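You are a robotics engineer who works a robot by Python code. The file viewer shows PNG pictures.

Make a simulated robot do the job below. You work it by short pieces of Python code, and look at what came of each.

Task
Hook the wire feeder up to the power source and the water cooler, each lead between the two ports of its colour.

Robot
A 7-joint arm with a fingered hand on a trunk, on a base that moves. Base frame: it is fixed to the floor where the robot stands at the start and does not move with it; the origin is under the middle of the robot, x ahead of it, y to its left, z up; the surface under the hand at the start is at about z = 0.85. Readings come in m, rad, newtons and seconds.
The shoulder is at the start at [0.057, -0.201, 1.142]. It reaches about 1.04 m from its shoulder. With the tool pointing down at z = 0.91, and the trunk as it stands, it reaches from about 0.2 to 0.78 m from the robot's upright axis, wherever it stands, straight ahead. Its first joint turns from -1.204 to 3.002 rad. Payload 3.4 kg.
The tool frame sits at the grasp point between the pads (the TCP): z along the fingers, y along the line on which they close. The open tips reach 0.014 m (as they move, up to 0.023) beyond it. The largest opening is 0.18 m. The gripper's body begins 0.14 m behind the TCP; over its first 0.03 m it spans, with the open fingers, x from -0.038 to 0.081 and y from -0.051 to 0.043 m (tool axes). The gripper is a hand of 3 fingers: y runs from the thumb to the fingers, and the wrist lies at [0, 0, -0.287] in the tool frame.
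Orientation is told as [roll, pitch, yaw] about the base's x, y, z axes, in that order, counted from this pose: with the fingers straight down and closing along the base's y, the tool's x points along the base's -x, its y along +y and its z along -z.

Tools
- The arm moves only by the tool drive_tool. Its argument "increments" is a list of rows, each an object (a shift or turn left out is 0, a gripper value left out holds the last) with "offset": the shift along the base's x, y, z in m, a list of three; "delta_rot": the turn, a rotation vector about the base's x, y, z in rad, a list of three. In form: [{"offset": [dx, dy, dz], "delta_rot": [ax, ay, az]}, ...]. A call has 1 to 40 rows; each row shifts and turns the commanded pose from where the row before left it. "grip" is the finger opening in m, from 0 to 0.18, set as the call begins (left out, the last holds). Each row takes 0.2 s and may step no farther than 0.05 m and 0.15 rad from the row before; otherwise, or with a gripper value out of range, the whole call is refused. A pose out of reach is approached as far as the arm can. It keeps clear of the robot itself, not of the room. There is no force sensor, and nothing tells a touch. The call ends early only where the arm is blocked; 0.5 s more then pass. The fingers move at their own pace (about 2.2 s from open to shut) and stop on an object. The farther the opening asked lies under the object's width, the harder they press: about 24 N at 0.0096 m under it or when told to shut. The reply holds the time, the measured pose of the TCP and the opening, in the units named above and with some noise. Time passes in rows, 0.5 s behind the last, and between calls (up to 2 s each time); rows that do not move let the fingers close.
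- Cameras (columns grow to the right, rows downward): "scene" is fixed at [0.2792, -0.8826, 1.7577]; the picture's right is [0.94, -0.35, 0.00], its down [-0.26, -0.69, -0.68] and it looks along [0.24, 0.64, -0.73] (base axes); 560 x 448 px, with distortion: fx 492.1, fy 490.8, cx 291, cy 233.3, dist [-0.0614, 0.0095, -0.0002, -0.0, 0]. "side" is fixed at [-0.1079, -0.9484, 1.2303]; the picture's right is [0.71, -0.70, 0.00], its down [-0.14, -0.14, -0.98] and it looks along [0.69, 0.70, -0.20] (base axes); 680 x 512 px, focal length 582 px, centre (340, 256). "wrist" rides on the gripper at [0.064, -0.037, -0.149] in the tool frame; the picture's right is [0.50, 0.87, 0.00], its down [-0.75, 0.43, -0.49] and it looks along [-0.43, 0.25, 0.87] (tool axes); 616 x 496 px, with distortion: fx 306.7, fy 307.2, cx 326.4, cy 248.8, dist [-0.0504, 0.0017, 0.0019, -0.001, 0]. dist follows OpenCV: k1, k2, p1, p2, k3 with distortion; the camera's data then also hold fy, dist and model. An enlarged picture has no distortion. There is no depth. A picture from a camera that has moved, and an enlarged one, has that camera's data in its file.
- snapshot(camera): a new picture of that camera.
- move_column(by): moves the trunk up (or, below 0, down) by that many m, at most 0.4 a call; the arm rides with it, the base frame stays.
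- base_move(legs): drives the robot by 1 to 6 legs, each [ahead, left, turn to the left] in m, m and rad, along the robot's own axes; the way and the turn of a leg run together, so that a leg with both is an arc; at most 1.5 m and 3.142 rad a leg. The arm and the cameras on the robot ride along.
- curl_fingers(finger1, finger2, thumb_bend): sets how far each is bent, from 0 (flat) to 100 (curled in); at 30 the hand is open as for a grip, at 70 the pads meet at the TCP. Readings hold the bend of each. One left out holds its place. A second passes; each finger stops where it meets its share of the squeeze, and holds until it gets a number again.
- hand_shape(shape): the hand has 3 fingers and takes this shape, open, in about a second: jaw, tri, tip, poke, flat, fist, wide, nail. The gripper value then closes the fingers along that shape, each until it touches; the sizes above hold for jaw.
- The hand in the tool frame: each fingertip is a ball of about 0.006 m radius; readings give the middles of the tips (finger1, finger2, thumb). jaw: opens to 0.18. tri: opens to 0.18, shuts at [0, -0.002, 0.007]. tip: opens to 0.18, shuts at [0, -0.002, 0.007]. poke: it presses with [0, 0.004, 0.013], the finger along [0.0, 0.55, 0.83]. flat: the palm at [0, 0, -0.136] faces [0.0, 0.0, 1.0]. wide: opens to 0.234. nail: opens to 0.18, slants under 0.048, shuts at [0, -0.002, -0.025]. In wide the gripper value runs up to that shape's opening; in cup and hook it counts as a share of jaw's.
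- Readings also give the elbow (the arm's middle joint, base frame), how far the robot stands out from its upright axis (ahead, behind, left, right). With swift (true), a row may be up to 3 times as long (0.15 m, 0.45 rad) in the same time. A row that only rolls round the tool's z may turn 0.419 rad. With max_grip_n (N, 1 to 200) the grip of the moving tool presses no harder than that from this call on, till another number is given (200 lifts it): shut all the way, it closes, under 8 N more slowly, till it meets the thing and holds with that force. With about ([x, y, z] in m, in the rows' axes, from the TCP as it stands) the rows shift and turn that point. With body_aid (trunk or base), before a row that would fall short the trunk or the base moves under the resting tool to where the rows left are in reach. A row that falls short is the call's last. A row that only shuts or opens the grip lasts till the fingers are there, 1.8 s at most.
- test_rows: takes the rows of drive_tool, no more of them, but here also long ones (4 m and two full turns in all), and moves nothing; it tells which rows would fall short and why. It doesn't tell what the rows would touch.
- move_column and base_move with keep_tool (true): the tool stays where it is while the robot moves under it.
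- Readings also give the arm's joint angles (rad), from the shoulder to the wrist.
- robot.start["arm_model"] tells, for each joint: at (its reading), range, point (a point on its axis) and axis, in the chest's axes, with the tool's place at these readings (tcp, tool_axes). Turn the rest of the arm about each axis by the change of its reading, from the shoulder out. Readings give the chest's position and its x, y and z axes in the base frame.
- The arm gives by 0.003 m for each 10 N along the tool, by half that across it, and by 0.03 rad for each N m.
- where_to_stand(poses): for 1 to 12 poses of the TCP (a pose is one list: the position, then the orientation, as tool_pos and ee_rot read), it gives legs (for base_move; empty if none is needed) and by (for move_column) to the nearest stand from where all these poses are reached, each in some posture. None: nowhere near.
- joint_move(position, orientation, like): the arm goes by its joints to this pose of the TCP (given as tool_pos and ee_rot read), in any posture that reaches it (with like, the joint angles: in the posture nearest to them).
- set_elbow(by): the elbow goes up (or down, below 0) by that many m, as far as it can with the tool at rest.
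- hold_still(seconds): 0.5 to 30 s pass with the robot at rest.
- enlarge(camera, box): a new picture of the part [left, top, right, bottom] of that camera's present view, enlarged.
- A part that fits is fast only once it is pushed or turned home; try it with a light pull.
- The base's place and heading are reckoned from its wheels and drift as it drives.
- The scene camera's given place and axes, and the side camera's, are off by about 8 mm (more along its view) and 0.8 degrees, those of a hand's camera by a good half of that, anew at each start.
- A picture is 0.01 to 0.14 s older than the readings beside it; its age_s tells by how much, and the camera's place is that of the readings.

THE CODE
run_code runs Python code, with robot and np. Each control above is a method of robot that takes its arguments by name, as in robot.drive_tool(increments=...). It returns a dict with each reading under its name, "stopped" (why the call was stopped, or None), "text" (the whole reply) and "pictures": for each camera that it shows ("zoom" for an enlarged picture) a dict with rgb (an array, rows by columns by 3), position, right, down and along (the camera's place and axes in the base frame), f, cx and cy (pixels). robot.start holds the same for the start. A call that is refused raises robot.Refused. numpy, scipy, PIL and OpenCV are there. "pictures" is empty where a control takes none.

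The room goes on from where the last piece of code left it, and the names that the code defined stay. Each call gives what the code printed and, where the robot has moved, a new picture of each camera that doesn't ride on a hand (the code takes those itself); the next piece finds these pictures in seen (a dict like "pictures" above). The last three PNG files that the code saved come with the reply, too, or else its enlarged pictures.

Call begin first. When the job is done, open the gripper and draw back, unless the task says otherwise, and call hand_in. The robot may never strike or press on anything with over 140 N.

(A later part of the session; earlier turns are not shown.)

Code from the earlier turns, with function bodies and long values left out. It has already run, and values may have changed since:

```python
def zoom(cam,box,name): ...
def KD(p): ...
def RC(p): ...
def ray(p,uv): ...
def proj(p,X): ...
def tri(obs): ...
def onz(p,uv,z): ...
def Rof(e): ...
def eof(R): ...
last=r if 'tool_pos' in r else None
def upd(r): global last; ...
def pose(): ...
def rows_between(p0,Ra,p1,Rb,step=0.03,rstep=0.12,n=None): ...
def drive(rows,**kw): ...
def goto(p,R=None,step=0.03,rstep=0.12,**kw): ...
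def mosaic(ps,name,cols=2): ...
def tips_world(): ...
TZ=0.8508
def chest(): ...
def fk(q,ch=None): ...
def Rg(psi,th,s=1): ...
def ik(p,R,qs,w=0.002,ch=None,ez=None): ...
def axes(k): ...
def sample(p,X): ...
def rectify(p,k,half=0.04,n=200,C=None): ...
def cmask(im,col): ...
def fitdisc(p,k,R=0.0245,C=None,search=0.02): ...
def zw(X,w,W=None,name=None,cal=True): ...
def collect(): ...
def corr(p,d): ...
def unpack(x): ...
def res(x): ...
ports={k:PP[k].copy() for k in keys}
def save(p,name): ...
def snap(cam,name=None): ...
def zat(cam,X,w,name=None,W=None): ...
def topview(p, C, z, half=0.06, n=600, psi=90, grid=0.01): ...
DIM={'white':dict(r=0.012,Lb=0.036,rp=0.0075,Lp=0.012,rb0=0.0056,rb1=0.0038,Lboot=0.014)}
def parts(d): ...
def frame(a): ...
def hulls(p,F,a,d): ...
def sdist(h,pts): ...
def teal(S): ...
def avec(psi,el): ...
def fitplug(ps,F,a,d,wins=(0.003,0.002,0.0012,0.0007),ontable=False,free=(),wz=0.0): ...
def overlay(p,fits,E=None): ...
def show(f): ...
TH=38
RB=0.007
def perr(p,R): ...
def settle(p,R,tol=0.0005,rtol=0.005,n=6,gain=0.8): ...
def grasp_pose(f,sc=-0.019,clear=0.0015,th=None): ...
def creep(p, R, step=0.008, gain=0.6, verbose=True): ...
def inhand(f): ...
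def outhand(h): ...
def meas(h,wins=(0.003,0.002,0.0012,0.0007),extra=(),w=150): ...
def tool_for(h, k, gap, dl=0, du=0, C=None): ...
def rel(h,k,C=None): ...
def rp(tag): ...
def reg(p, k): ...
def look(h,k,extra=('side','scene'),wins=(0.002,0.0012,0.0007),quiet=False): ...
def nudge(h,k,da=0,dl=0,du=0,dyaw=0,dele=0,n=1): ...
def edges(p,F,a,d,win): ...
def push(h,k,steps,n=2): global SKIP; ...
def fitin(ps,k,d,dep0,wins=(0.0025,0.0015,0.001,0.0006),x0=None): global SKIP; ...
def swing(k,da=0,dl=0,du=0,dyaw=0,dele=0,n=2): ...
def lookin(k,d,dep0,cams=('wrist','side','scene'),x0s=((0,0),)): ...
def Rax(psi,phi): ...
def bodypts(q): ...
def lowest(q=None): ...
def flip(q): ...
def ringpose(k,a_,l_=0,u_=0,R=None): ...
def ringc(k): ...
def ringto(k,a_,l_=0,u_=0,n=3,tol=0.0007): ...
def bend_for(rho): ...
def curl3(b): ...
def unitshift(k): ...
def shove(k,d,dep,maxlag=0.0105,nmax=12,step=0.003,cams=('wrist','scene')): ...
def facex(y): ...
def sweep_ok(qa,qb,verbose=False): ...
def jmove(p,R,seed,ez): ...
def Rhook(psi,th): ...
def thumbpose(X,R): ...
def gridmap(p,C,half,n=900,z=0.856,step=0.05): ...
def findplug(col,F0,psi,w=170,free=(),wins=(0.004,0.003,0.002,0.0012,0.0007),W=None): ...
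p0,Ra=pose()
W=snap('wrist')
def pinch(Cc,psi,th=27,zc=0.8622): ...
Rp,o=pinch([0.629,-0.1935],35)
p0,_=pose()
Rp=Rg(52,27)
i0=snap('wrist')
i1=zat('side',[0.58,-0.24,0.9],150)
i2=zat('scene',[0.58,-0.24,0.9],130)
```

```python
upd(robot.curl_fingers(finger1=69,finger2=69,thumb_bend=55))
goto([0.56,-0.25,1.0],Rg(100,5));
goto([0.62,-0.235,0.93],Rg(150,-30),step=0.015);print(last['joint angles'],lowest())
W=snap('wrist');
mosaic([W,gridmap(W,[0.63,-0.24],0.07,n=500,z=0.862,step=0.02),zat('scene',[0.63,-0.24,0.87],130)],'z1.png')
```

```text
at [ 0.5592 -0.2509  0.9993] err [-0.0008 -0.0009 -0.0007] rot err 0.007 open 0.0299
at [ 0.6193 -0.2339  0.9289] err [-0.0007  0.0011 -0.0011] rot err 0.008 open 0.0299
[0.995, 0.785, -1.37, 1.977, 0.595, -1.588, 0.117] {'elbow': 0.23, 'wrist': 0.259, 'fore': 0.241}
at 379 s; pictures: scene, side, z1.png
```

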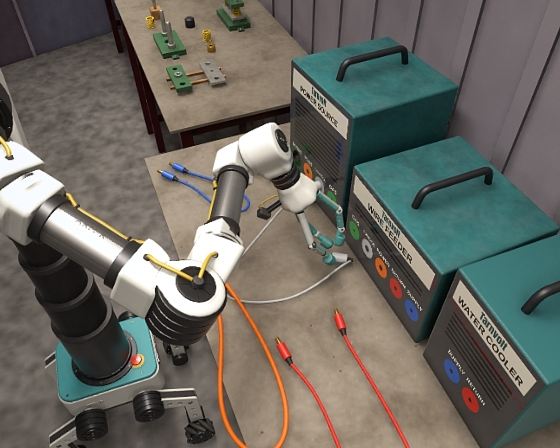

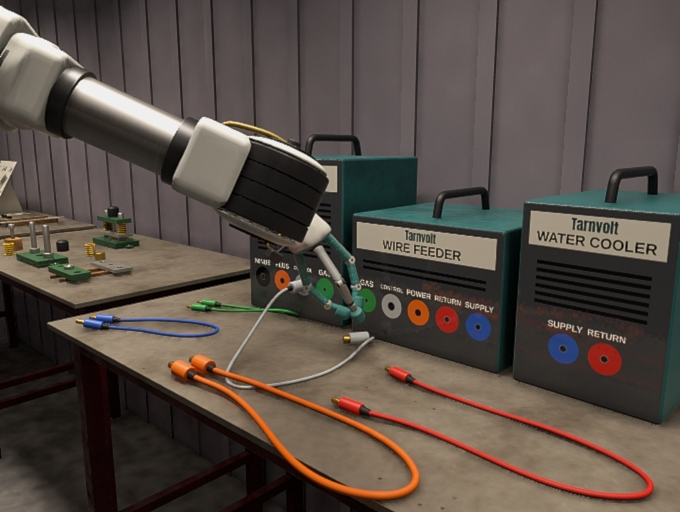

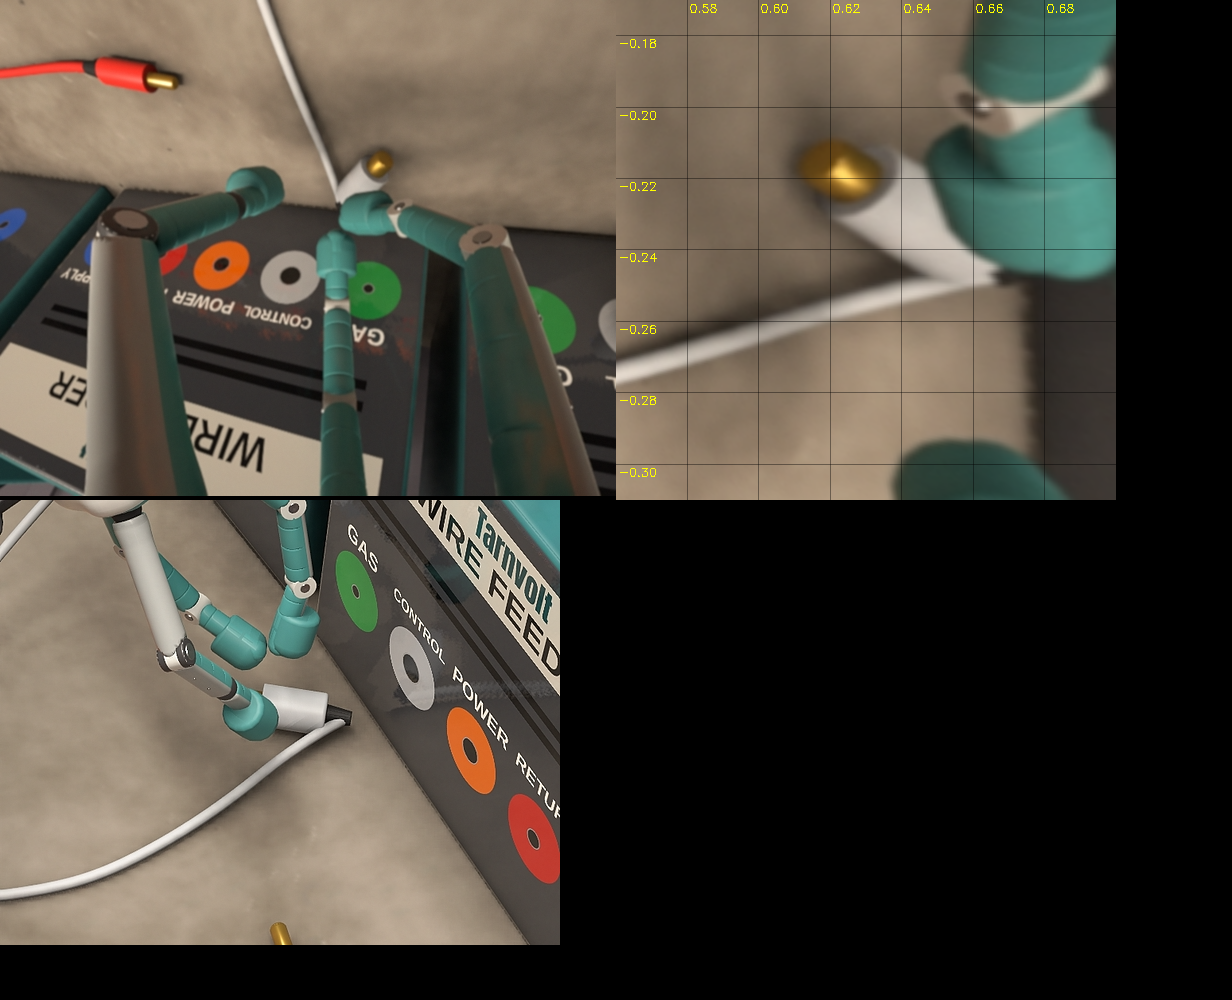

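```python
def findplug2(col,F0,psi,cams=('wrist','scene','side'),wins=(0.004,0.003,0.002,0.0012,0.0007),w=170):
    d=DIM[col];F0=np.array([F0[0],F0[1],TZ+d['r']]);a=avec(np.radians(psi),0)
    ps=[zat(c,F0-0.018*a,{'side':114,'scene':94,'wrist':w}[c]) for c in cams]
    f=fitplug(ps,F0,a,d,ontable=True,wins=wins);show(f)
    return f,[overlay(p,[f],e) for p,e in zip(ps,f['E'])]
f,o=findplug2('white',[0.630,-0.220],145)
upd(robot.curl_fingers(thumb_bend=57.5))
def grasp_pose(f,sc=-0.019,clear=0.0015,th=None):
    th=TH if th is None else th
    ft=np.array(last['fingertips']);xf=(ft[0,0]-ft[1,0])/2;yf=ft[:2,1].mean();r=f['d']['r']
    du=abs(xf*np.sin(np.radians(th)));yG=yf-np.sqrt((r+RB)**2-du**2)-clear
    R=Rg(f['psi'],th);G=f['F']+sc*f['a'];G[2]=max(TZ+r,TZ+RB+0.0008+du)
    return G-R@np.array([0,yG,0.007]),R
pg,Rgr=grasp_pose(f,sc=-0.014,clear=0.001,th=-30)
goto(pg+[0,0,0.025],Rgr,step=0.015)
creep(pg,Rgr,step=0.006,verbose=False);print(tips_world())
f,o2=findplug2('white',f['F'],f['psi'],cams=('wrist','scene'))
mosaic(o[:2]+o2,'z1.png')
```

```text
F [ 0.6297 -0.2207  0.8627] psi 147.8 el -0.0 n [37, 138, 198] med 0.08 {'r': 0.0118, 'Lb': 0.0359, 'rp': 0.0072, 'Lp': 0.0119, 'rb0': 0.0058, 'rb1': 0.0038, 'Lboot': 0.0137}
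at [ 0.6464 -0.2137  0.8928] err [ 0.0001  0.0004 -0.0009] rot err 0.003 open 0.0261
[[ 0.6468 -0.2076  0.8588]
 [ 0.6575 -0.2151  0.8666]
 [ 0.6294 -0.2454  0.8622]]
F [ 0.6268 -0.2191  0.8627] psi 147.8 el 0.0 n [123, 89] med 0.04 {'r': 0.0118, 'Lb': 0.0359, 'rp': 0.0072, 'Lp': 0.0119, 'rb0': 0.0058, 'rb1': 0.0038, 'Lboot': 0.0137}
at 385 s; pictures: scene, side, z1.png
```

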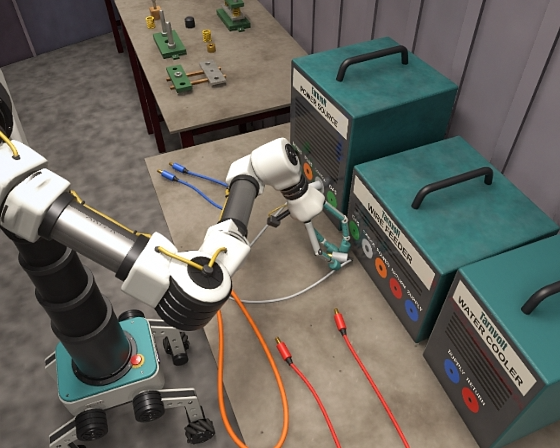

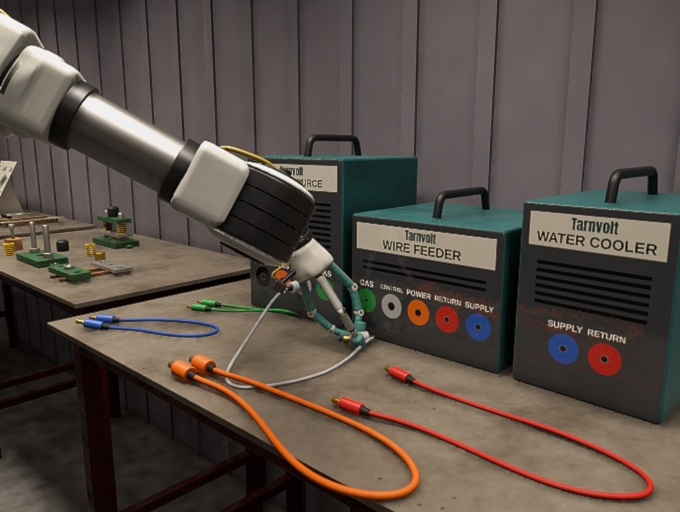

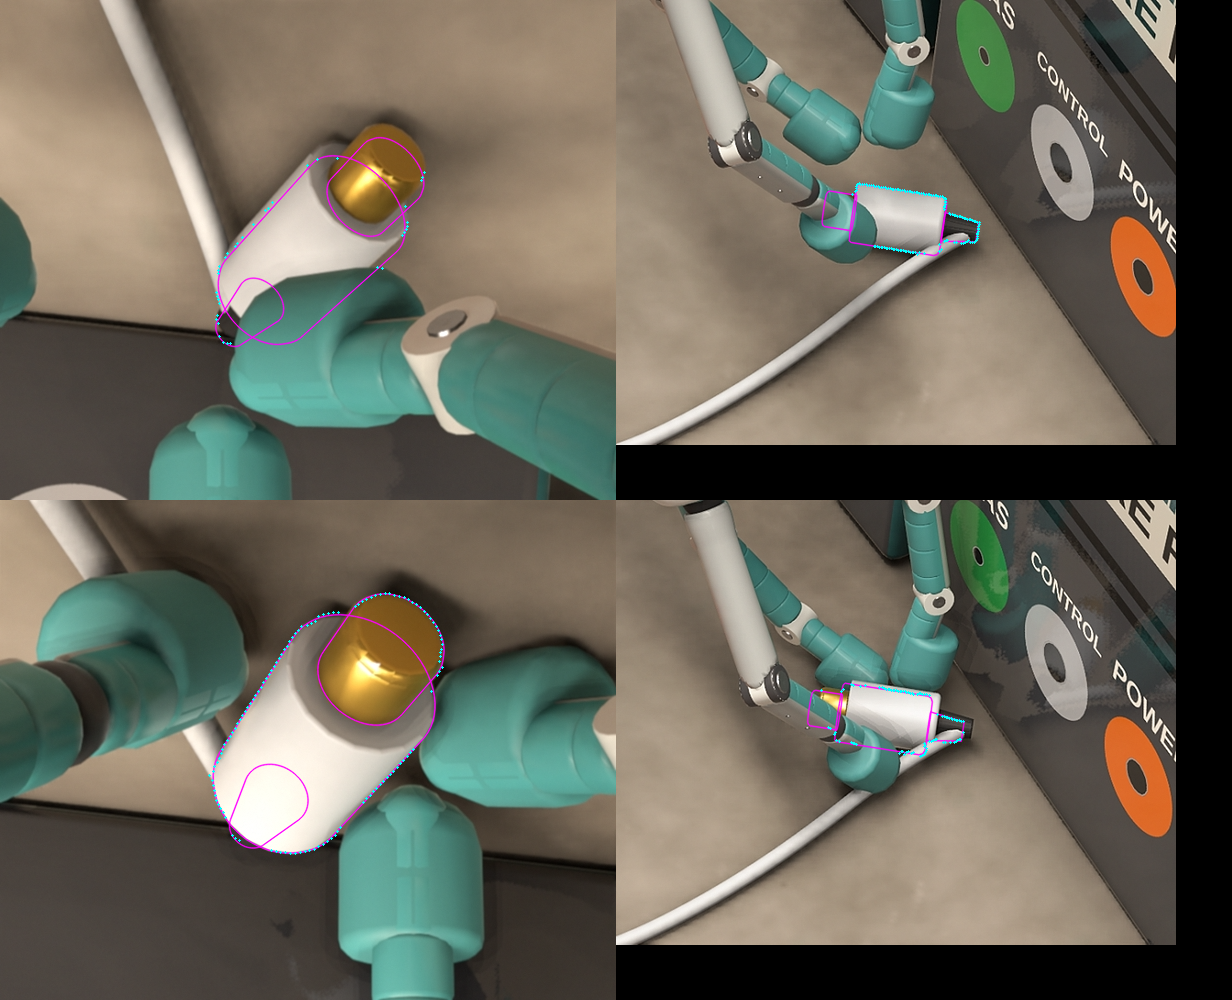

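```python
upd(robot.curl_fingers(thumb_bend=70));print(last['fingertips'],last['bend'])
p0,Ra=pose()
goto(p0+[-0.01,0.005,0.015],Ra,step=0.006)
Rq=Rg(90,-30);G=np.array([0.535,-0.25,0.8635])
def poseG(G,R,yG=-0.011): return np.array(G)-R@np.array([0,yG,0.007])
goto(poseG(G+[0.03,0,0.02],Rg(120,-30)),Rg(120,-30),step=0.012,rstep=0.07)
goto(poseG(G+[0,0,0.015],Rq),Rq,step=0.012,rstep=0.07)
print(last['fingertips'],last['joint angles'],lowest())
mosaic([snap('wrist'),zat('side',G,170),zat('scene',G,150)],'z1.png')
```

```text
[[0.0084, 0.0039, 0.0082], [-0.0074, 0.0041, 0.007], [-0.0002, -0.0265, 0.0102]] [69.0, 69.0, 64.0]
at [ 0.6376 -0.2095  0.8847] err [ 0.0013 -0.0012 -0.0001] rot err 0.002 open 0.0169
at [ 0.5739 -0.2406  0.8889] err [ 0.0011  0.0009 -0.0007] rot err 0.005 open 0.0169
at [ 0.5438 -0.2463  0.8869] err [-0.0022  0.0002  0.0023] rot err 0.006 open 0.0169
[[0.0066, 0.003, 0.0085], [-0.0079, 0.0033, 0.0078], [0.0003, -0.0283, 0.011]] [0.979, 0.567, -1.351, 1.756, 0.824, -2.023, 1.087] {'elbow': 0.199, 'wrist': 0.216, 'fore': 0.216}
at 392 s; pictures: scene, side, z1.png
```

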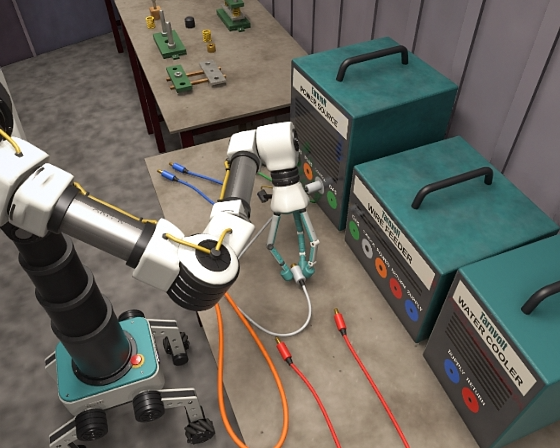

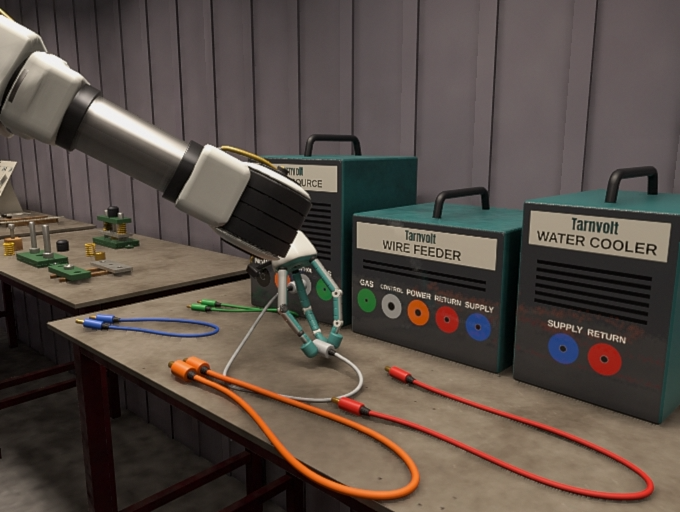

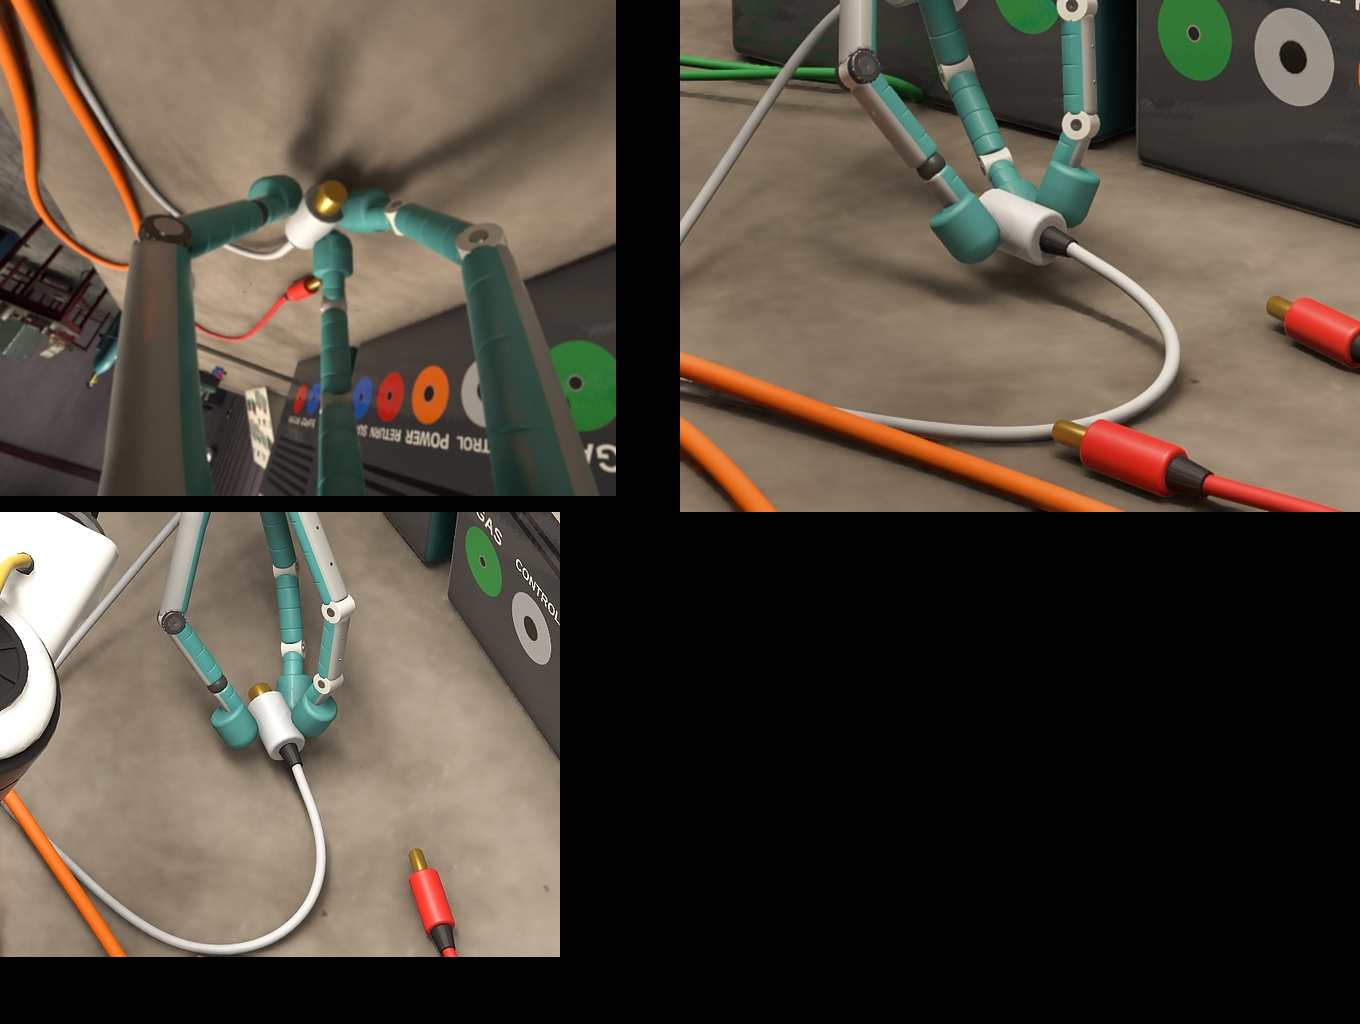

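```python
creep(poseG(G,Rq,-0.012),Rq,step=0.008,verbose=False)
upd(robot.curl_fingers(finger1=69,finger2=69,thumb_bend=56));print(last['fingertips'],tips_world())
G2=G+[0.0,-0.004,0.001]
for th in (-10,15,38):
    R_=Rg(90,th);goto(poseG(G2,R_,-0.016),R_,step=0.004,rstep=0.07)
print(tips_world(),last['joint angles'],lowest())
f,o=findplug2('white',G[:2]+[0,0.014],90,cams=('wrist',),wins=(0.006,0.004,0.003,0.002,0.001))
mosaic(o+[snap('wrist')],'z1.png')
```

```text
[[0.0068, 0.0052, 0.007], [-0.0062, 0.0051, 0.007], [0.0002, -0.0468, 0.0098]] [[ 0.5514 -0.244   0.86  ]
 [ 0.5513 -0.2552  0.8666]
 [ 0.4994 -0.2511  0.8608]]
at [ 0.5511 -0.2538  0.8705] err [ 0.0001 -0.001  -0.0009] rot err 0.003 open 0.0373
at [ 0.5535 -0.2553  0.8705] err [ 0.0025  0.0005 -0.0008] rot err 0.004 open 0.0373
at [ 0.5482 -0.2598  0.8701] err [-0.0028 -0.0015  0.0001] rot err 0.003 open 0.0373
[[ 0.5534 -0.2501  0.8687]
 [ 0.5529 -0.2612  0.8602]
 [ 0.5014 -0.2537  0.8625]] [0.843, 1.019, -1.044, 1.574, 1.831, -1.189, 0.314] {'elbow': 0.245, 'wrist': 0.179, 'fore': 0.232}
F [ 0.5357 -0.2385  0.8626] psi 88.1 el -0.0 n [88] med 0.00 {'r': 0.0118, 'Lb': 0.0359, 'rp': 0.0072, 'Lp': 0.0119, 'rb0': 0.0058, 'rb1': 0.0038, 'Lboot': 0.0137}
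at 402 s; pictures: scene, side, z1.png
```

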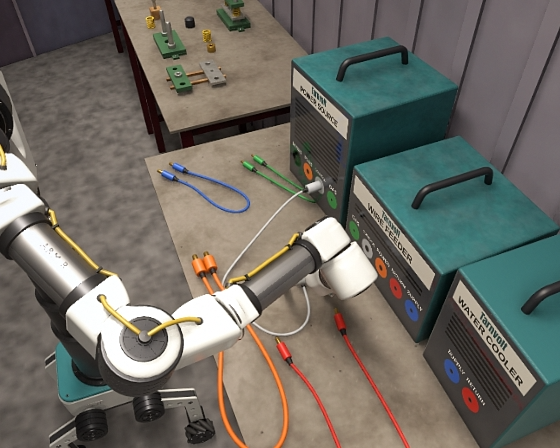

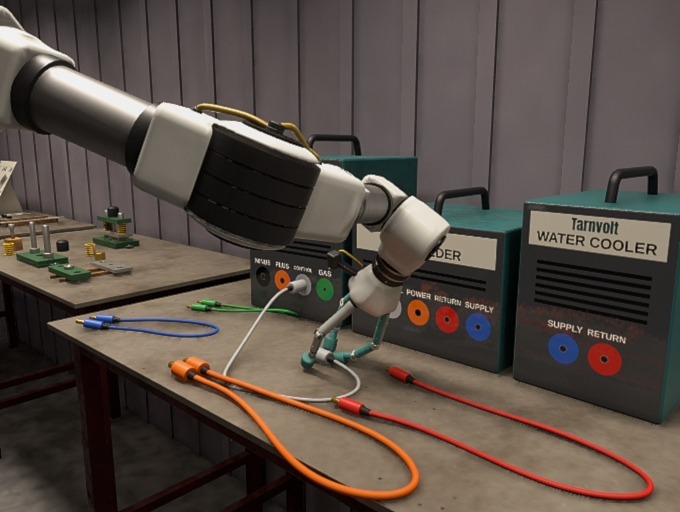

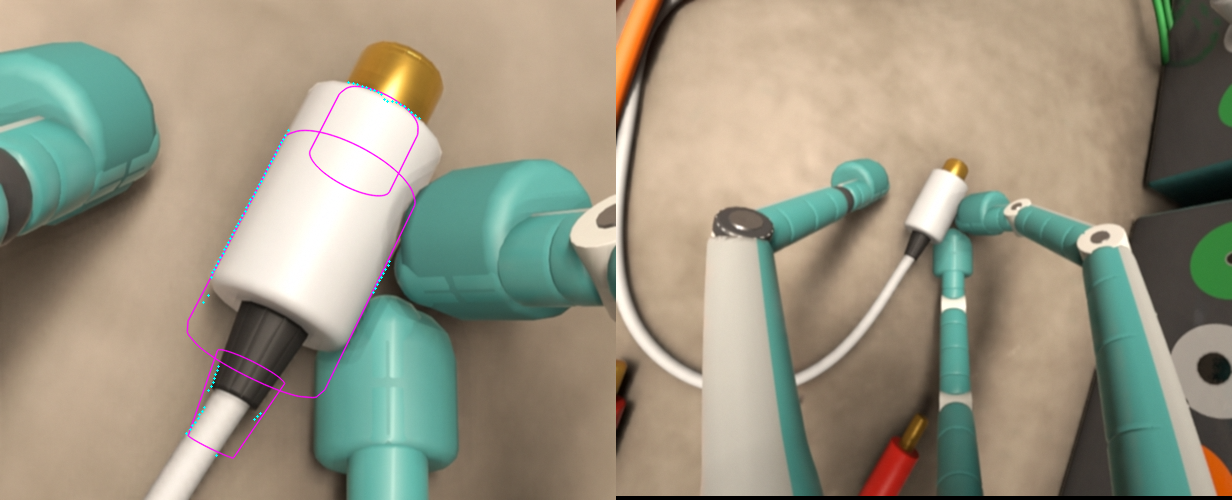

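```python
def findplug2(col,F0,psi,cams=('wrist',),wins=(0.004,0.0025,0.0012,0.0007),w=170,starts=((0,0),(0.007,0),(-0.007,0),(0,0.006),(0,-0.006)),free=()):
    d=DIM[col];F0=np.array([F0[0],F0[1],TZ+d['r']]);a=avec(np.radians(psi),0);l,_=frame(a)
    ps=[zat(c,F0-0.018*a,{'side':114,'scene':94,'wrist':w}[c]) for c in cams];best=None
    for sa,sl in starts:
        try: f=fitplug(ps,F0+sa*a+sl*l,a,d,ontable=True,wins=wins)
        except Exception as ex: continue
        if best is None or sum(f['n'])>sum(best['n']): best=f
        if best['n'][0]>175 and best['med']<0.06: break
    f=best
    if free: f=fitplug(ps,f['F'],f['a'],d,ontable=True,wins=(0.002,0.0015,0.001,0.0006),free=free)
    show(f)
    return f,[overlay(p,[f],e) for p,e in zip(ps,f['E'])]
f,o=findplug2('white',f['F']+0.009*f['a'],88)
pg,Rgr=grasp_pose(f,sc=-0.021,clear=0.001)
creep(pg,Rgr,step=0.004);settle(pg,Rgr,tol=0.001,n=3)
f,o=findplug2('white',f['F'],f['psi'])
upd(robot.curl_fingers(thumb_bend=70));print(last['fingertips'],last['bend'])
h=inhand(f);h['F'][1]=np.array(last['fingertips'])[:,1]@[.25,.25,.5]
drive([{'offset':[0,0,0.008]}]*4)
h,f,o2=meas(h)
mosaic(o+o2,'z1.png')
```

```text
F [ 0.5363 -0.2296  0.8627] psi 87.5 el -0.0 n [178] med 0.03 {'r': 0.0118, 'Lb': 0.0359, 'rp': 0.0072, 'Lp': 0.0119, 'rb0': 0.0058, 'rb1': 0.0038, 'Lboot': 0.0137}
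0 err mm [-1.3 -0.5  0.7] rot [ 0.    -0.002 -0.012]
1 err mm [ 0.2 -0.1  0.1] rot [ 0.    -0.002 -0.004]
settled 0 err mm [ 0.2 -0.1  0.1] rot [ 0.    -0.002 -0.004]
F [ 0.5382 -0.2258  0.8626] psi 87.3 el -0.0 n [176] med 0.02 {'r': 0.0118, 'Lb': 0.0359, 'rp': 0.0072, 'Lp': 0.0119, 'rb0': 0.0058, 'rb1': 0.0038, 'Lboot': 0.0137}
[[0.0082, 0.0047, 0.007], [-0.0078, 0.0043, 0.0069], [-0.0003, -0.0266, 0.0112]] [69.0, 69.0, 65.0]
plug F [ 0.5372 -0.2272  0.8948] psi 83.5 el -5.4 n [131] med 0.04 | in hand [ 18.7 -11.7  22.2] tilt 43.2 skew 4.3
at 406 s; pictures: scene, side, z1.png
```

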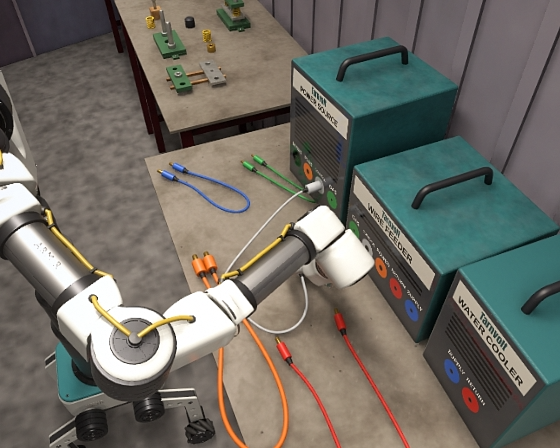

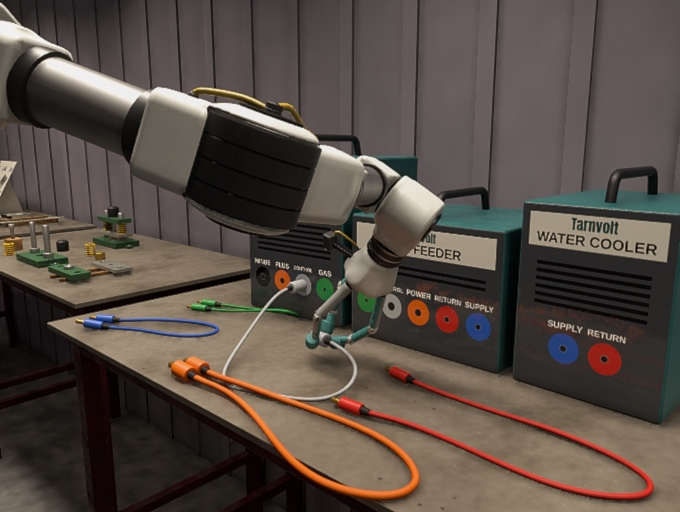

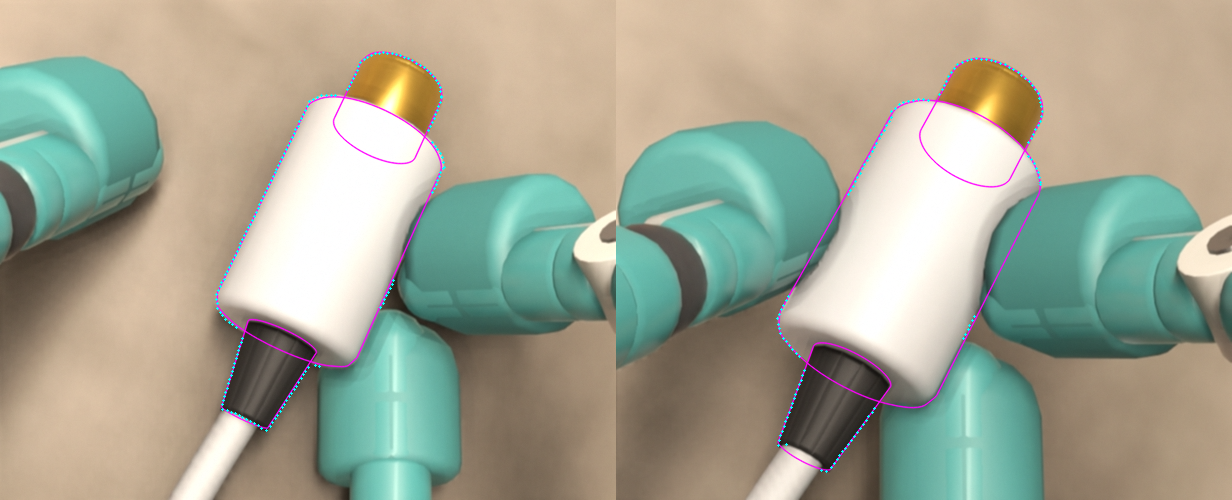

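```python
def approach(h,k,first=0.03):
    p1,R1=tool_for(h,k,first);goto(p1,R1,step=0.012,rstep=0.07)
    h,e,an,o=look(h,k,extra=(),wins=(0.004,0.003,0.002,0.0012,0.0007))
    nudge(h,k,-0.012-e[0],-e[1],-e[2],-an[0],-an[1]-np.radians(0.5),n=3)
    h,e,an,o=look(h,k,extra=())
    nudge(h,k,-0.005-e[0],-e[1],-e[2],-0.6*an[0],-0.4*an[1],n=2)
    for i in range(5):
        h,e,an,o=look(h,k,extra=())
        if abs(e[1])<0.0007 and abs(e[2])<0.0008 and e[0]>-0.0042: break
        nudge(h,k,0.8*(-0.0025-e[0]),-0.8*e[1],-0.7*e[2],n=1)
    return h,e,o
k='F_white';A,l,u=axes(k);B=np.array([A,l,u])
p1,R1=tool_for(h,k,0.06);pm,Rm=pose()
goto([0.575,-0.275,0.93],Rg(45,40),step=0.012,rstep=0.07)
h,e,o=approach(h,k);print(last['joint angles'],lowest())
mosaic(o+[zat('side',ports[k]-0.025*A,114),zat('scene',ports[k]-0.025*A,94)],'z1.png')
```

```text
at [ 0.5767 -0.2742  0.9295] err [ 0.0017  0.0008 -0.0005] rot err 0.001 open 0.0171
at [ 0.6214 -0.2907  0.9296] err [ 0.0016 -0.0007  0.0002] rot err 0.007 open 0.017
tip a,l,u [-29.    1.6   0.7] yaw,el [ 1.  -0.8] n [128] shift [ 0.4  0.1 -0.3] | in hand [ 18.6 -14.   21. ] tilt 44.3 skew 3.2
tip a,l,u [-13.4   1.2  -0.9] yaw,el [-0.1 -2.8] n [121] shift [0.2 1.4 0.2] | in hand [ 17.  -12.3  22.2] tilt 46.3 skew 3.6
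tip a,l,u [-5.3  0.3 -0. ] yaw,el [0.3 0.9] n [126] shift [-0.4  1.1  0. ] | in hand [ 17.7 -11.7  22.3] tilt 43.6 skew 3.2
tip a,l,u [-3.1 -0.2 -0.5] yaw,el [0.4 1.4] n [127] shift [-1.4 -0.1  0. ] | in hand [ 18.6 -14.2  23. ] tilt 43.2 skew 3.1
[0.546, 1.044, -0.983, 2.005, 0.372, -0.927, 2.546] {'elbow': 0.209, 'wrist': 0.215, 'fore': 0.191}
at 414 s; pictures: scene, side, z1.png
```

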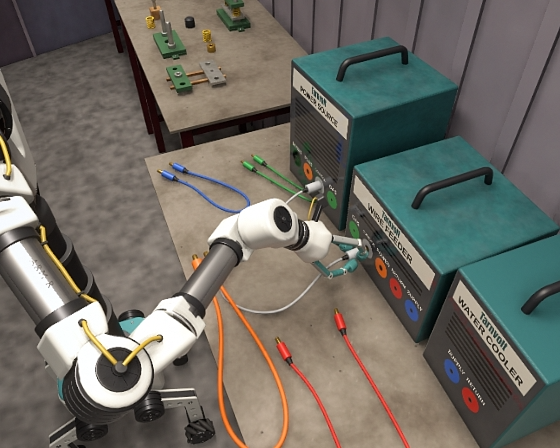

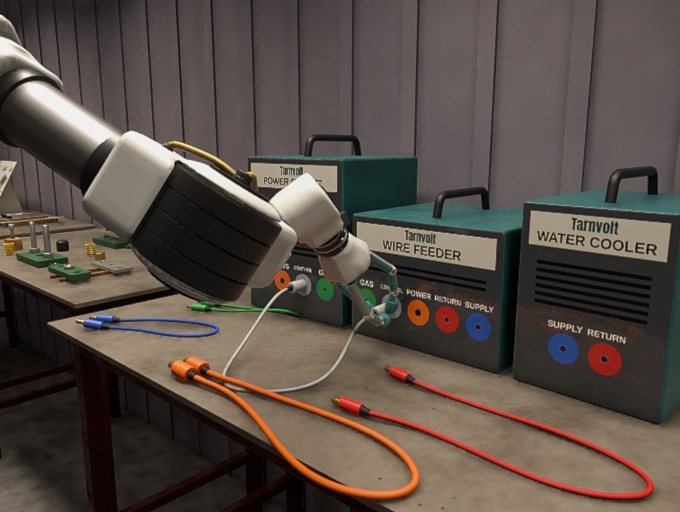

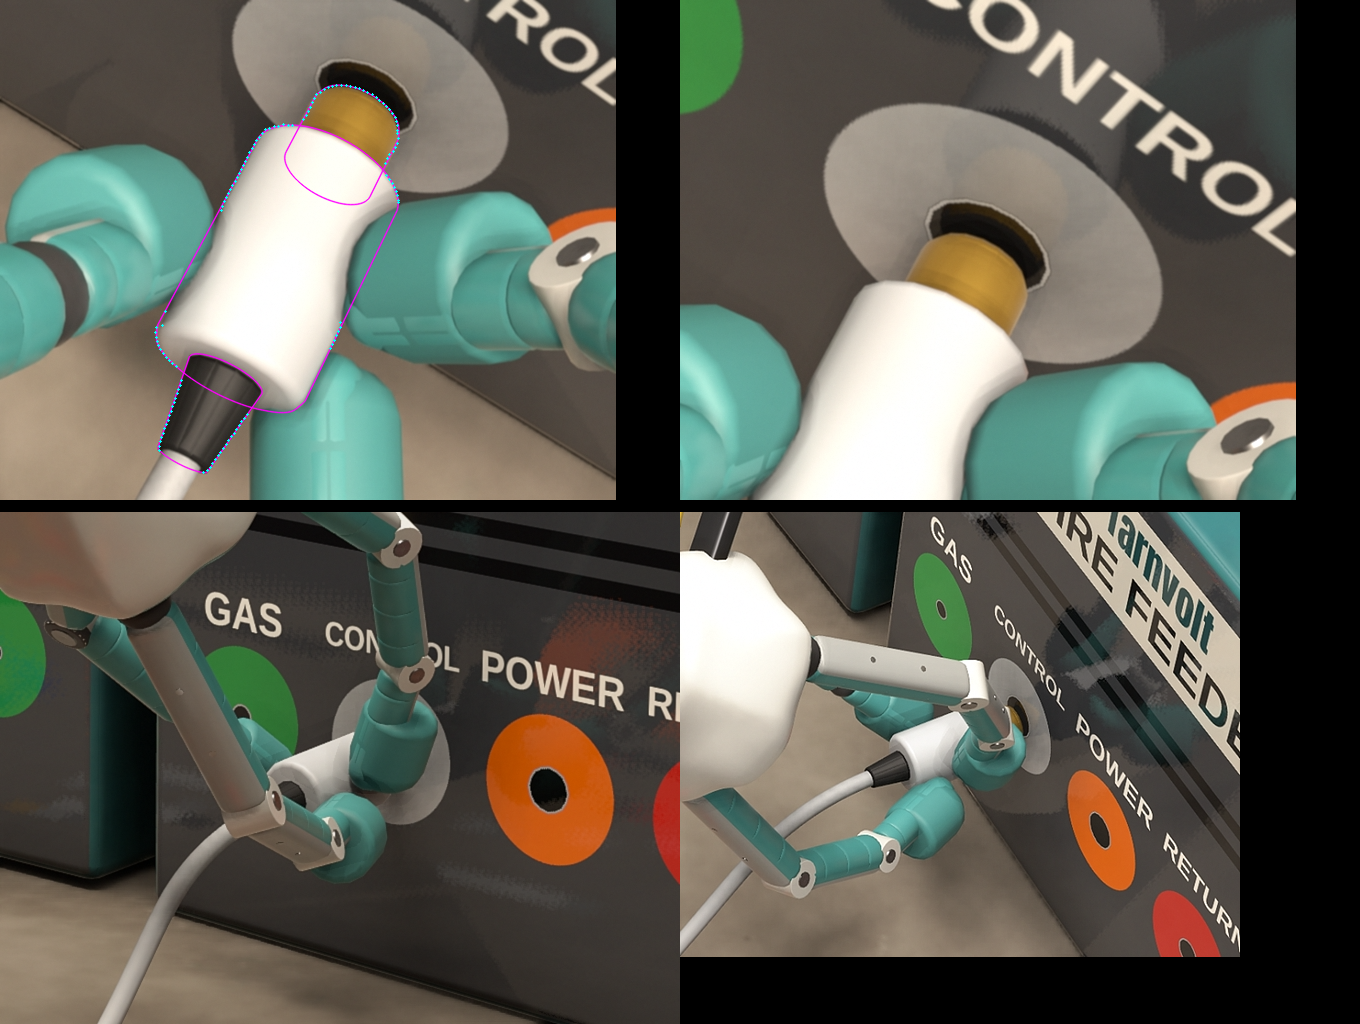

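```python
def insert(k,d,dep,maxlag=0.0045,nmax=8,step=0.0025,cams=('wrist','scene')):
    A,l,u=axes(k);Bk=np.array([A,l,u]);pa,_=pose();tot=0;d0=dep;x=np.zeros(5);ft0=np.array(last['fingertips']);o=None
    for i in range(nmax):
        arm=d['Lp']-dep+0.02;g=0.6 if dep>0.002 else 0
        r=swing(k,da=step,dl=g*np.clip(x[1]*arm,-.002,.002),du=g*np.clip(x[2]*arm,-.002,.002),n=2);tot+=step;mv=Bk@(pose()[0]-pa)
        df=np.abs(np.array(last['fingertips'])-ft0).max()
        print('cmd %.1f moved'%(tot*1e3),(mv*1000).round(1),'finger give %.1f'%(df*1e3),end=' | ')
        x,f,o=lookin(k,d,[min(dep+0.0005,d['Lp']),min(dep+step,d['Lp'])],cams=cams,x0s=(np.degrees(x[1:3]),));dep=x[0]
        if r['stopped'] or dep>d['Lp']-0.0008 or tot-(dep-d0)>maxlag+0.003 or tot-mv[0]>maxlag or df>0.0045: break
    return x,o
x,o=insert(k,DIM['white'],e[0])
mosaic(o,'z1.png')
```

```text
cmd 2.5 moved [ 1.   0.8 -1.2] finger give 0.6 | depth -1.8 of 11.9 yaw 0.1 el -0.1 off -0.5 0.0 score 119 tips [[-30.0, -17.8, 2.2], [-42.7, -16.7, -9.3], [-34.4, 13.2, -7.5]]
cmd 5.0 moved [ 0.9  0.7 -0.4] finger give 0.9 | depth -0.9 of 11.9 yaw 0.3 el 3.6 off -0.4 -0.1 score 152 tips [[-30.7, -16.8, 3.1], [-42.7, -16.8, -8.5], [-34.5, 13.1, -6.6]]
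cmd 7.5 moved [ 4.   0.6 -0.1] finger give 2.6 | depth -1.0 of 11.9 yaw -0.8 el 5.1 off -0.6 -0.1 score 141 tips [[-29.2, -17.4, 2.7], [-41.2, -16.4, -9.2], [-31.6, 14.4, -6.5]]
cmd 10.0 moved [ 7.6  2.1 -0.7] finger give 3.7 | depth -0.5 of 11.9 yaw -0.3 el 0.1 off 0.1 -5.5 score 144 tips [[-24.6, -15.5, 2.7], [-38.7, -15.4, -11.4], [-28.7, 13.9, -7.0]]
cmd 12.5 moved [7.3 0.3 0. ] finger give 4.3 | depth -0.1 of 11.9 yaw -0.5 el 0.8 off 0.5 0.0 score 106 tips [[-26.9, -17.5, 2.3], [-39.1, -17.9, -11.4], [-29.0, 12.1, -6.3]]
at 418 s; pictures: scene, side, z1.png
```

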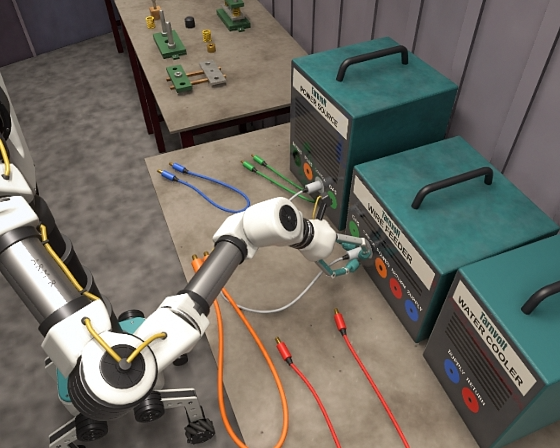

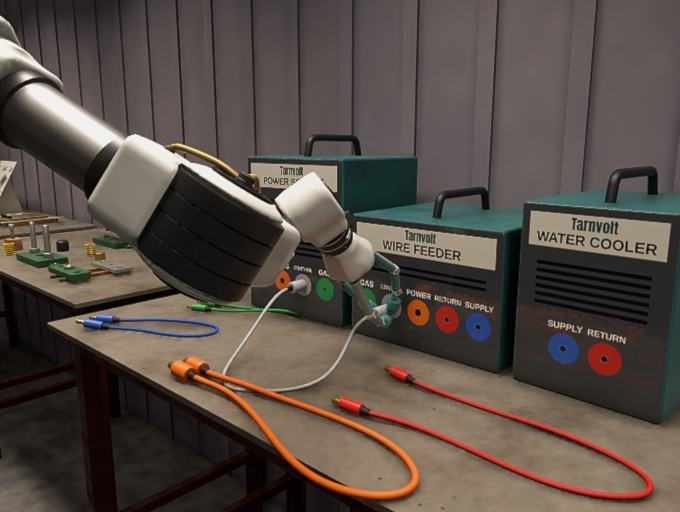

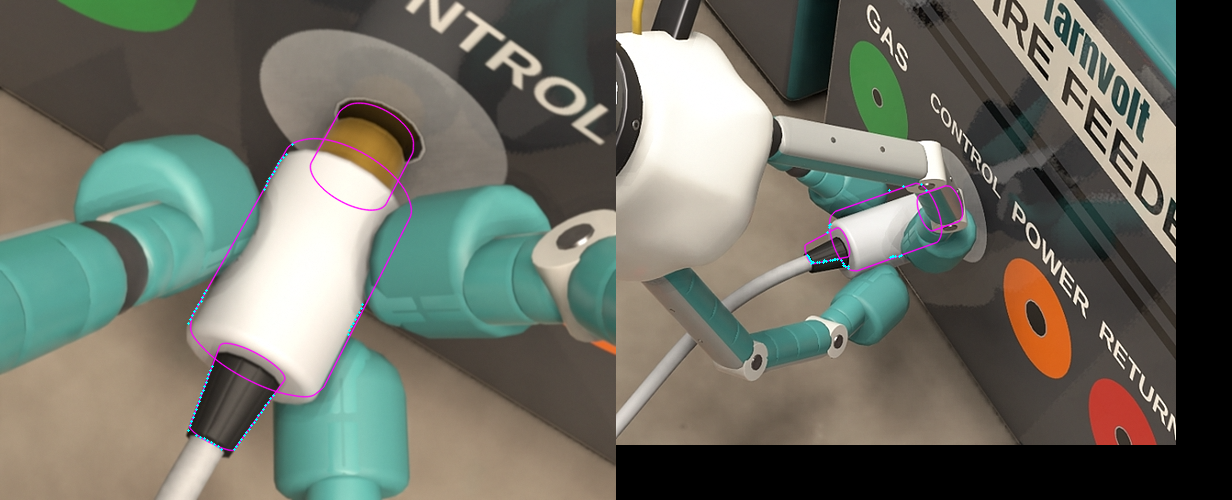

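```python
swing(k,da=-0.012,du=0.002,n=3);print(last['fingertips'],((tips_world()-ports[k])@B.T*1000).round(1))
h1,e,an,o1=look(h,k,extra=(),wins=(0.004,0.003,0.002,0.0012,0.0007))
h2,e,an,o2=look(h1,k,extra=('scene',),wins=(0.003,0.002,0.0012,0.0007))
h3,e,an,o3=look(h2,k,extra=('scene','side'),wins=(0.002,0.0012,0.0007))
mosaic([o1[0]]+o3[:3],'z1.png')
```

```text
[[0.0078, 0.0013, 0.0073], [-0.0115, 0.0009, 0.0065], [-0.0007, -0.0276, 0.0116]] [[-30.4 -15.1   5.9]
 [-44.7 -15.7  -7.1]
 [-35.2  13.5  -3.3]]
tip a,l,u [-4.1  2.4 10. ] yaw,el [ 1.8 18.3] n [89] shift [0.2 1.1 0.1] | in hand [ 19.3 -13.9  18.1] tilt 26.4 skew 1.8
tip a,l,u [-3.9  1.1  8.2] yaw,el [-0.3 10.8] n [97, 67] shift [0.2 1.1 0.1] | in hand [ 18.9 -13.   18.1] tilt 34.0 skew 3.8
tip a,l,u [-4.1  1.1  8.4] yaw,el [-0.1 10.7] n [96, 68, 13] shift [0.2 1.1 0.1] | in hand [ 18.9 -13.   17.9] tilt 34.1 skew 3.6
at 419 s; pictures: scene, side, z1.png
```

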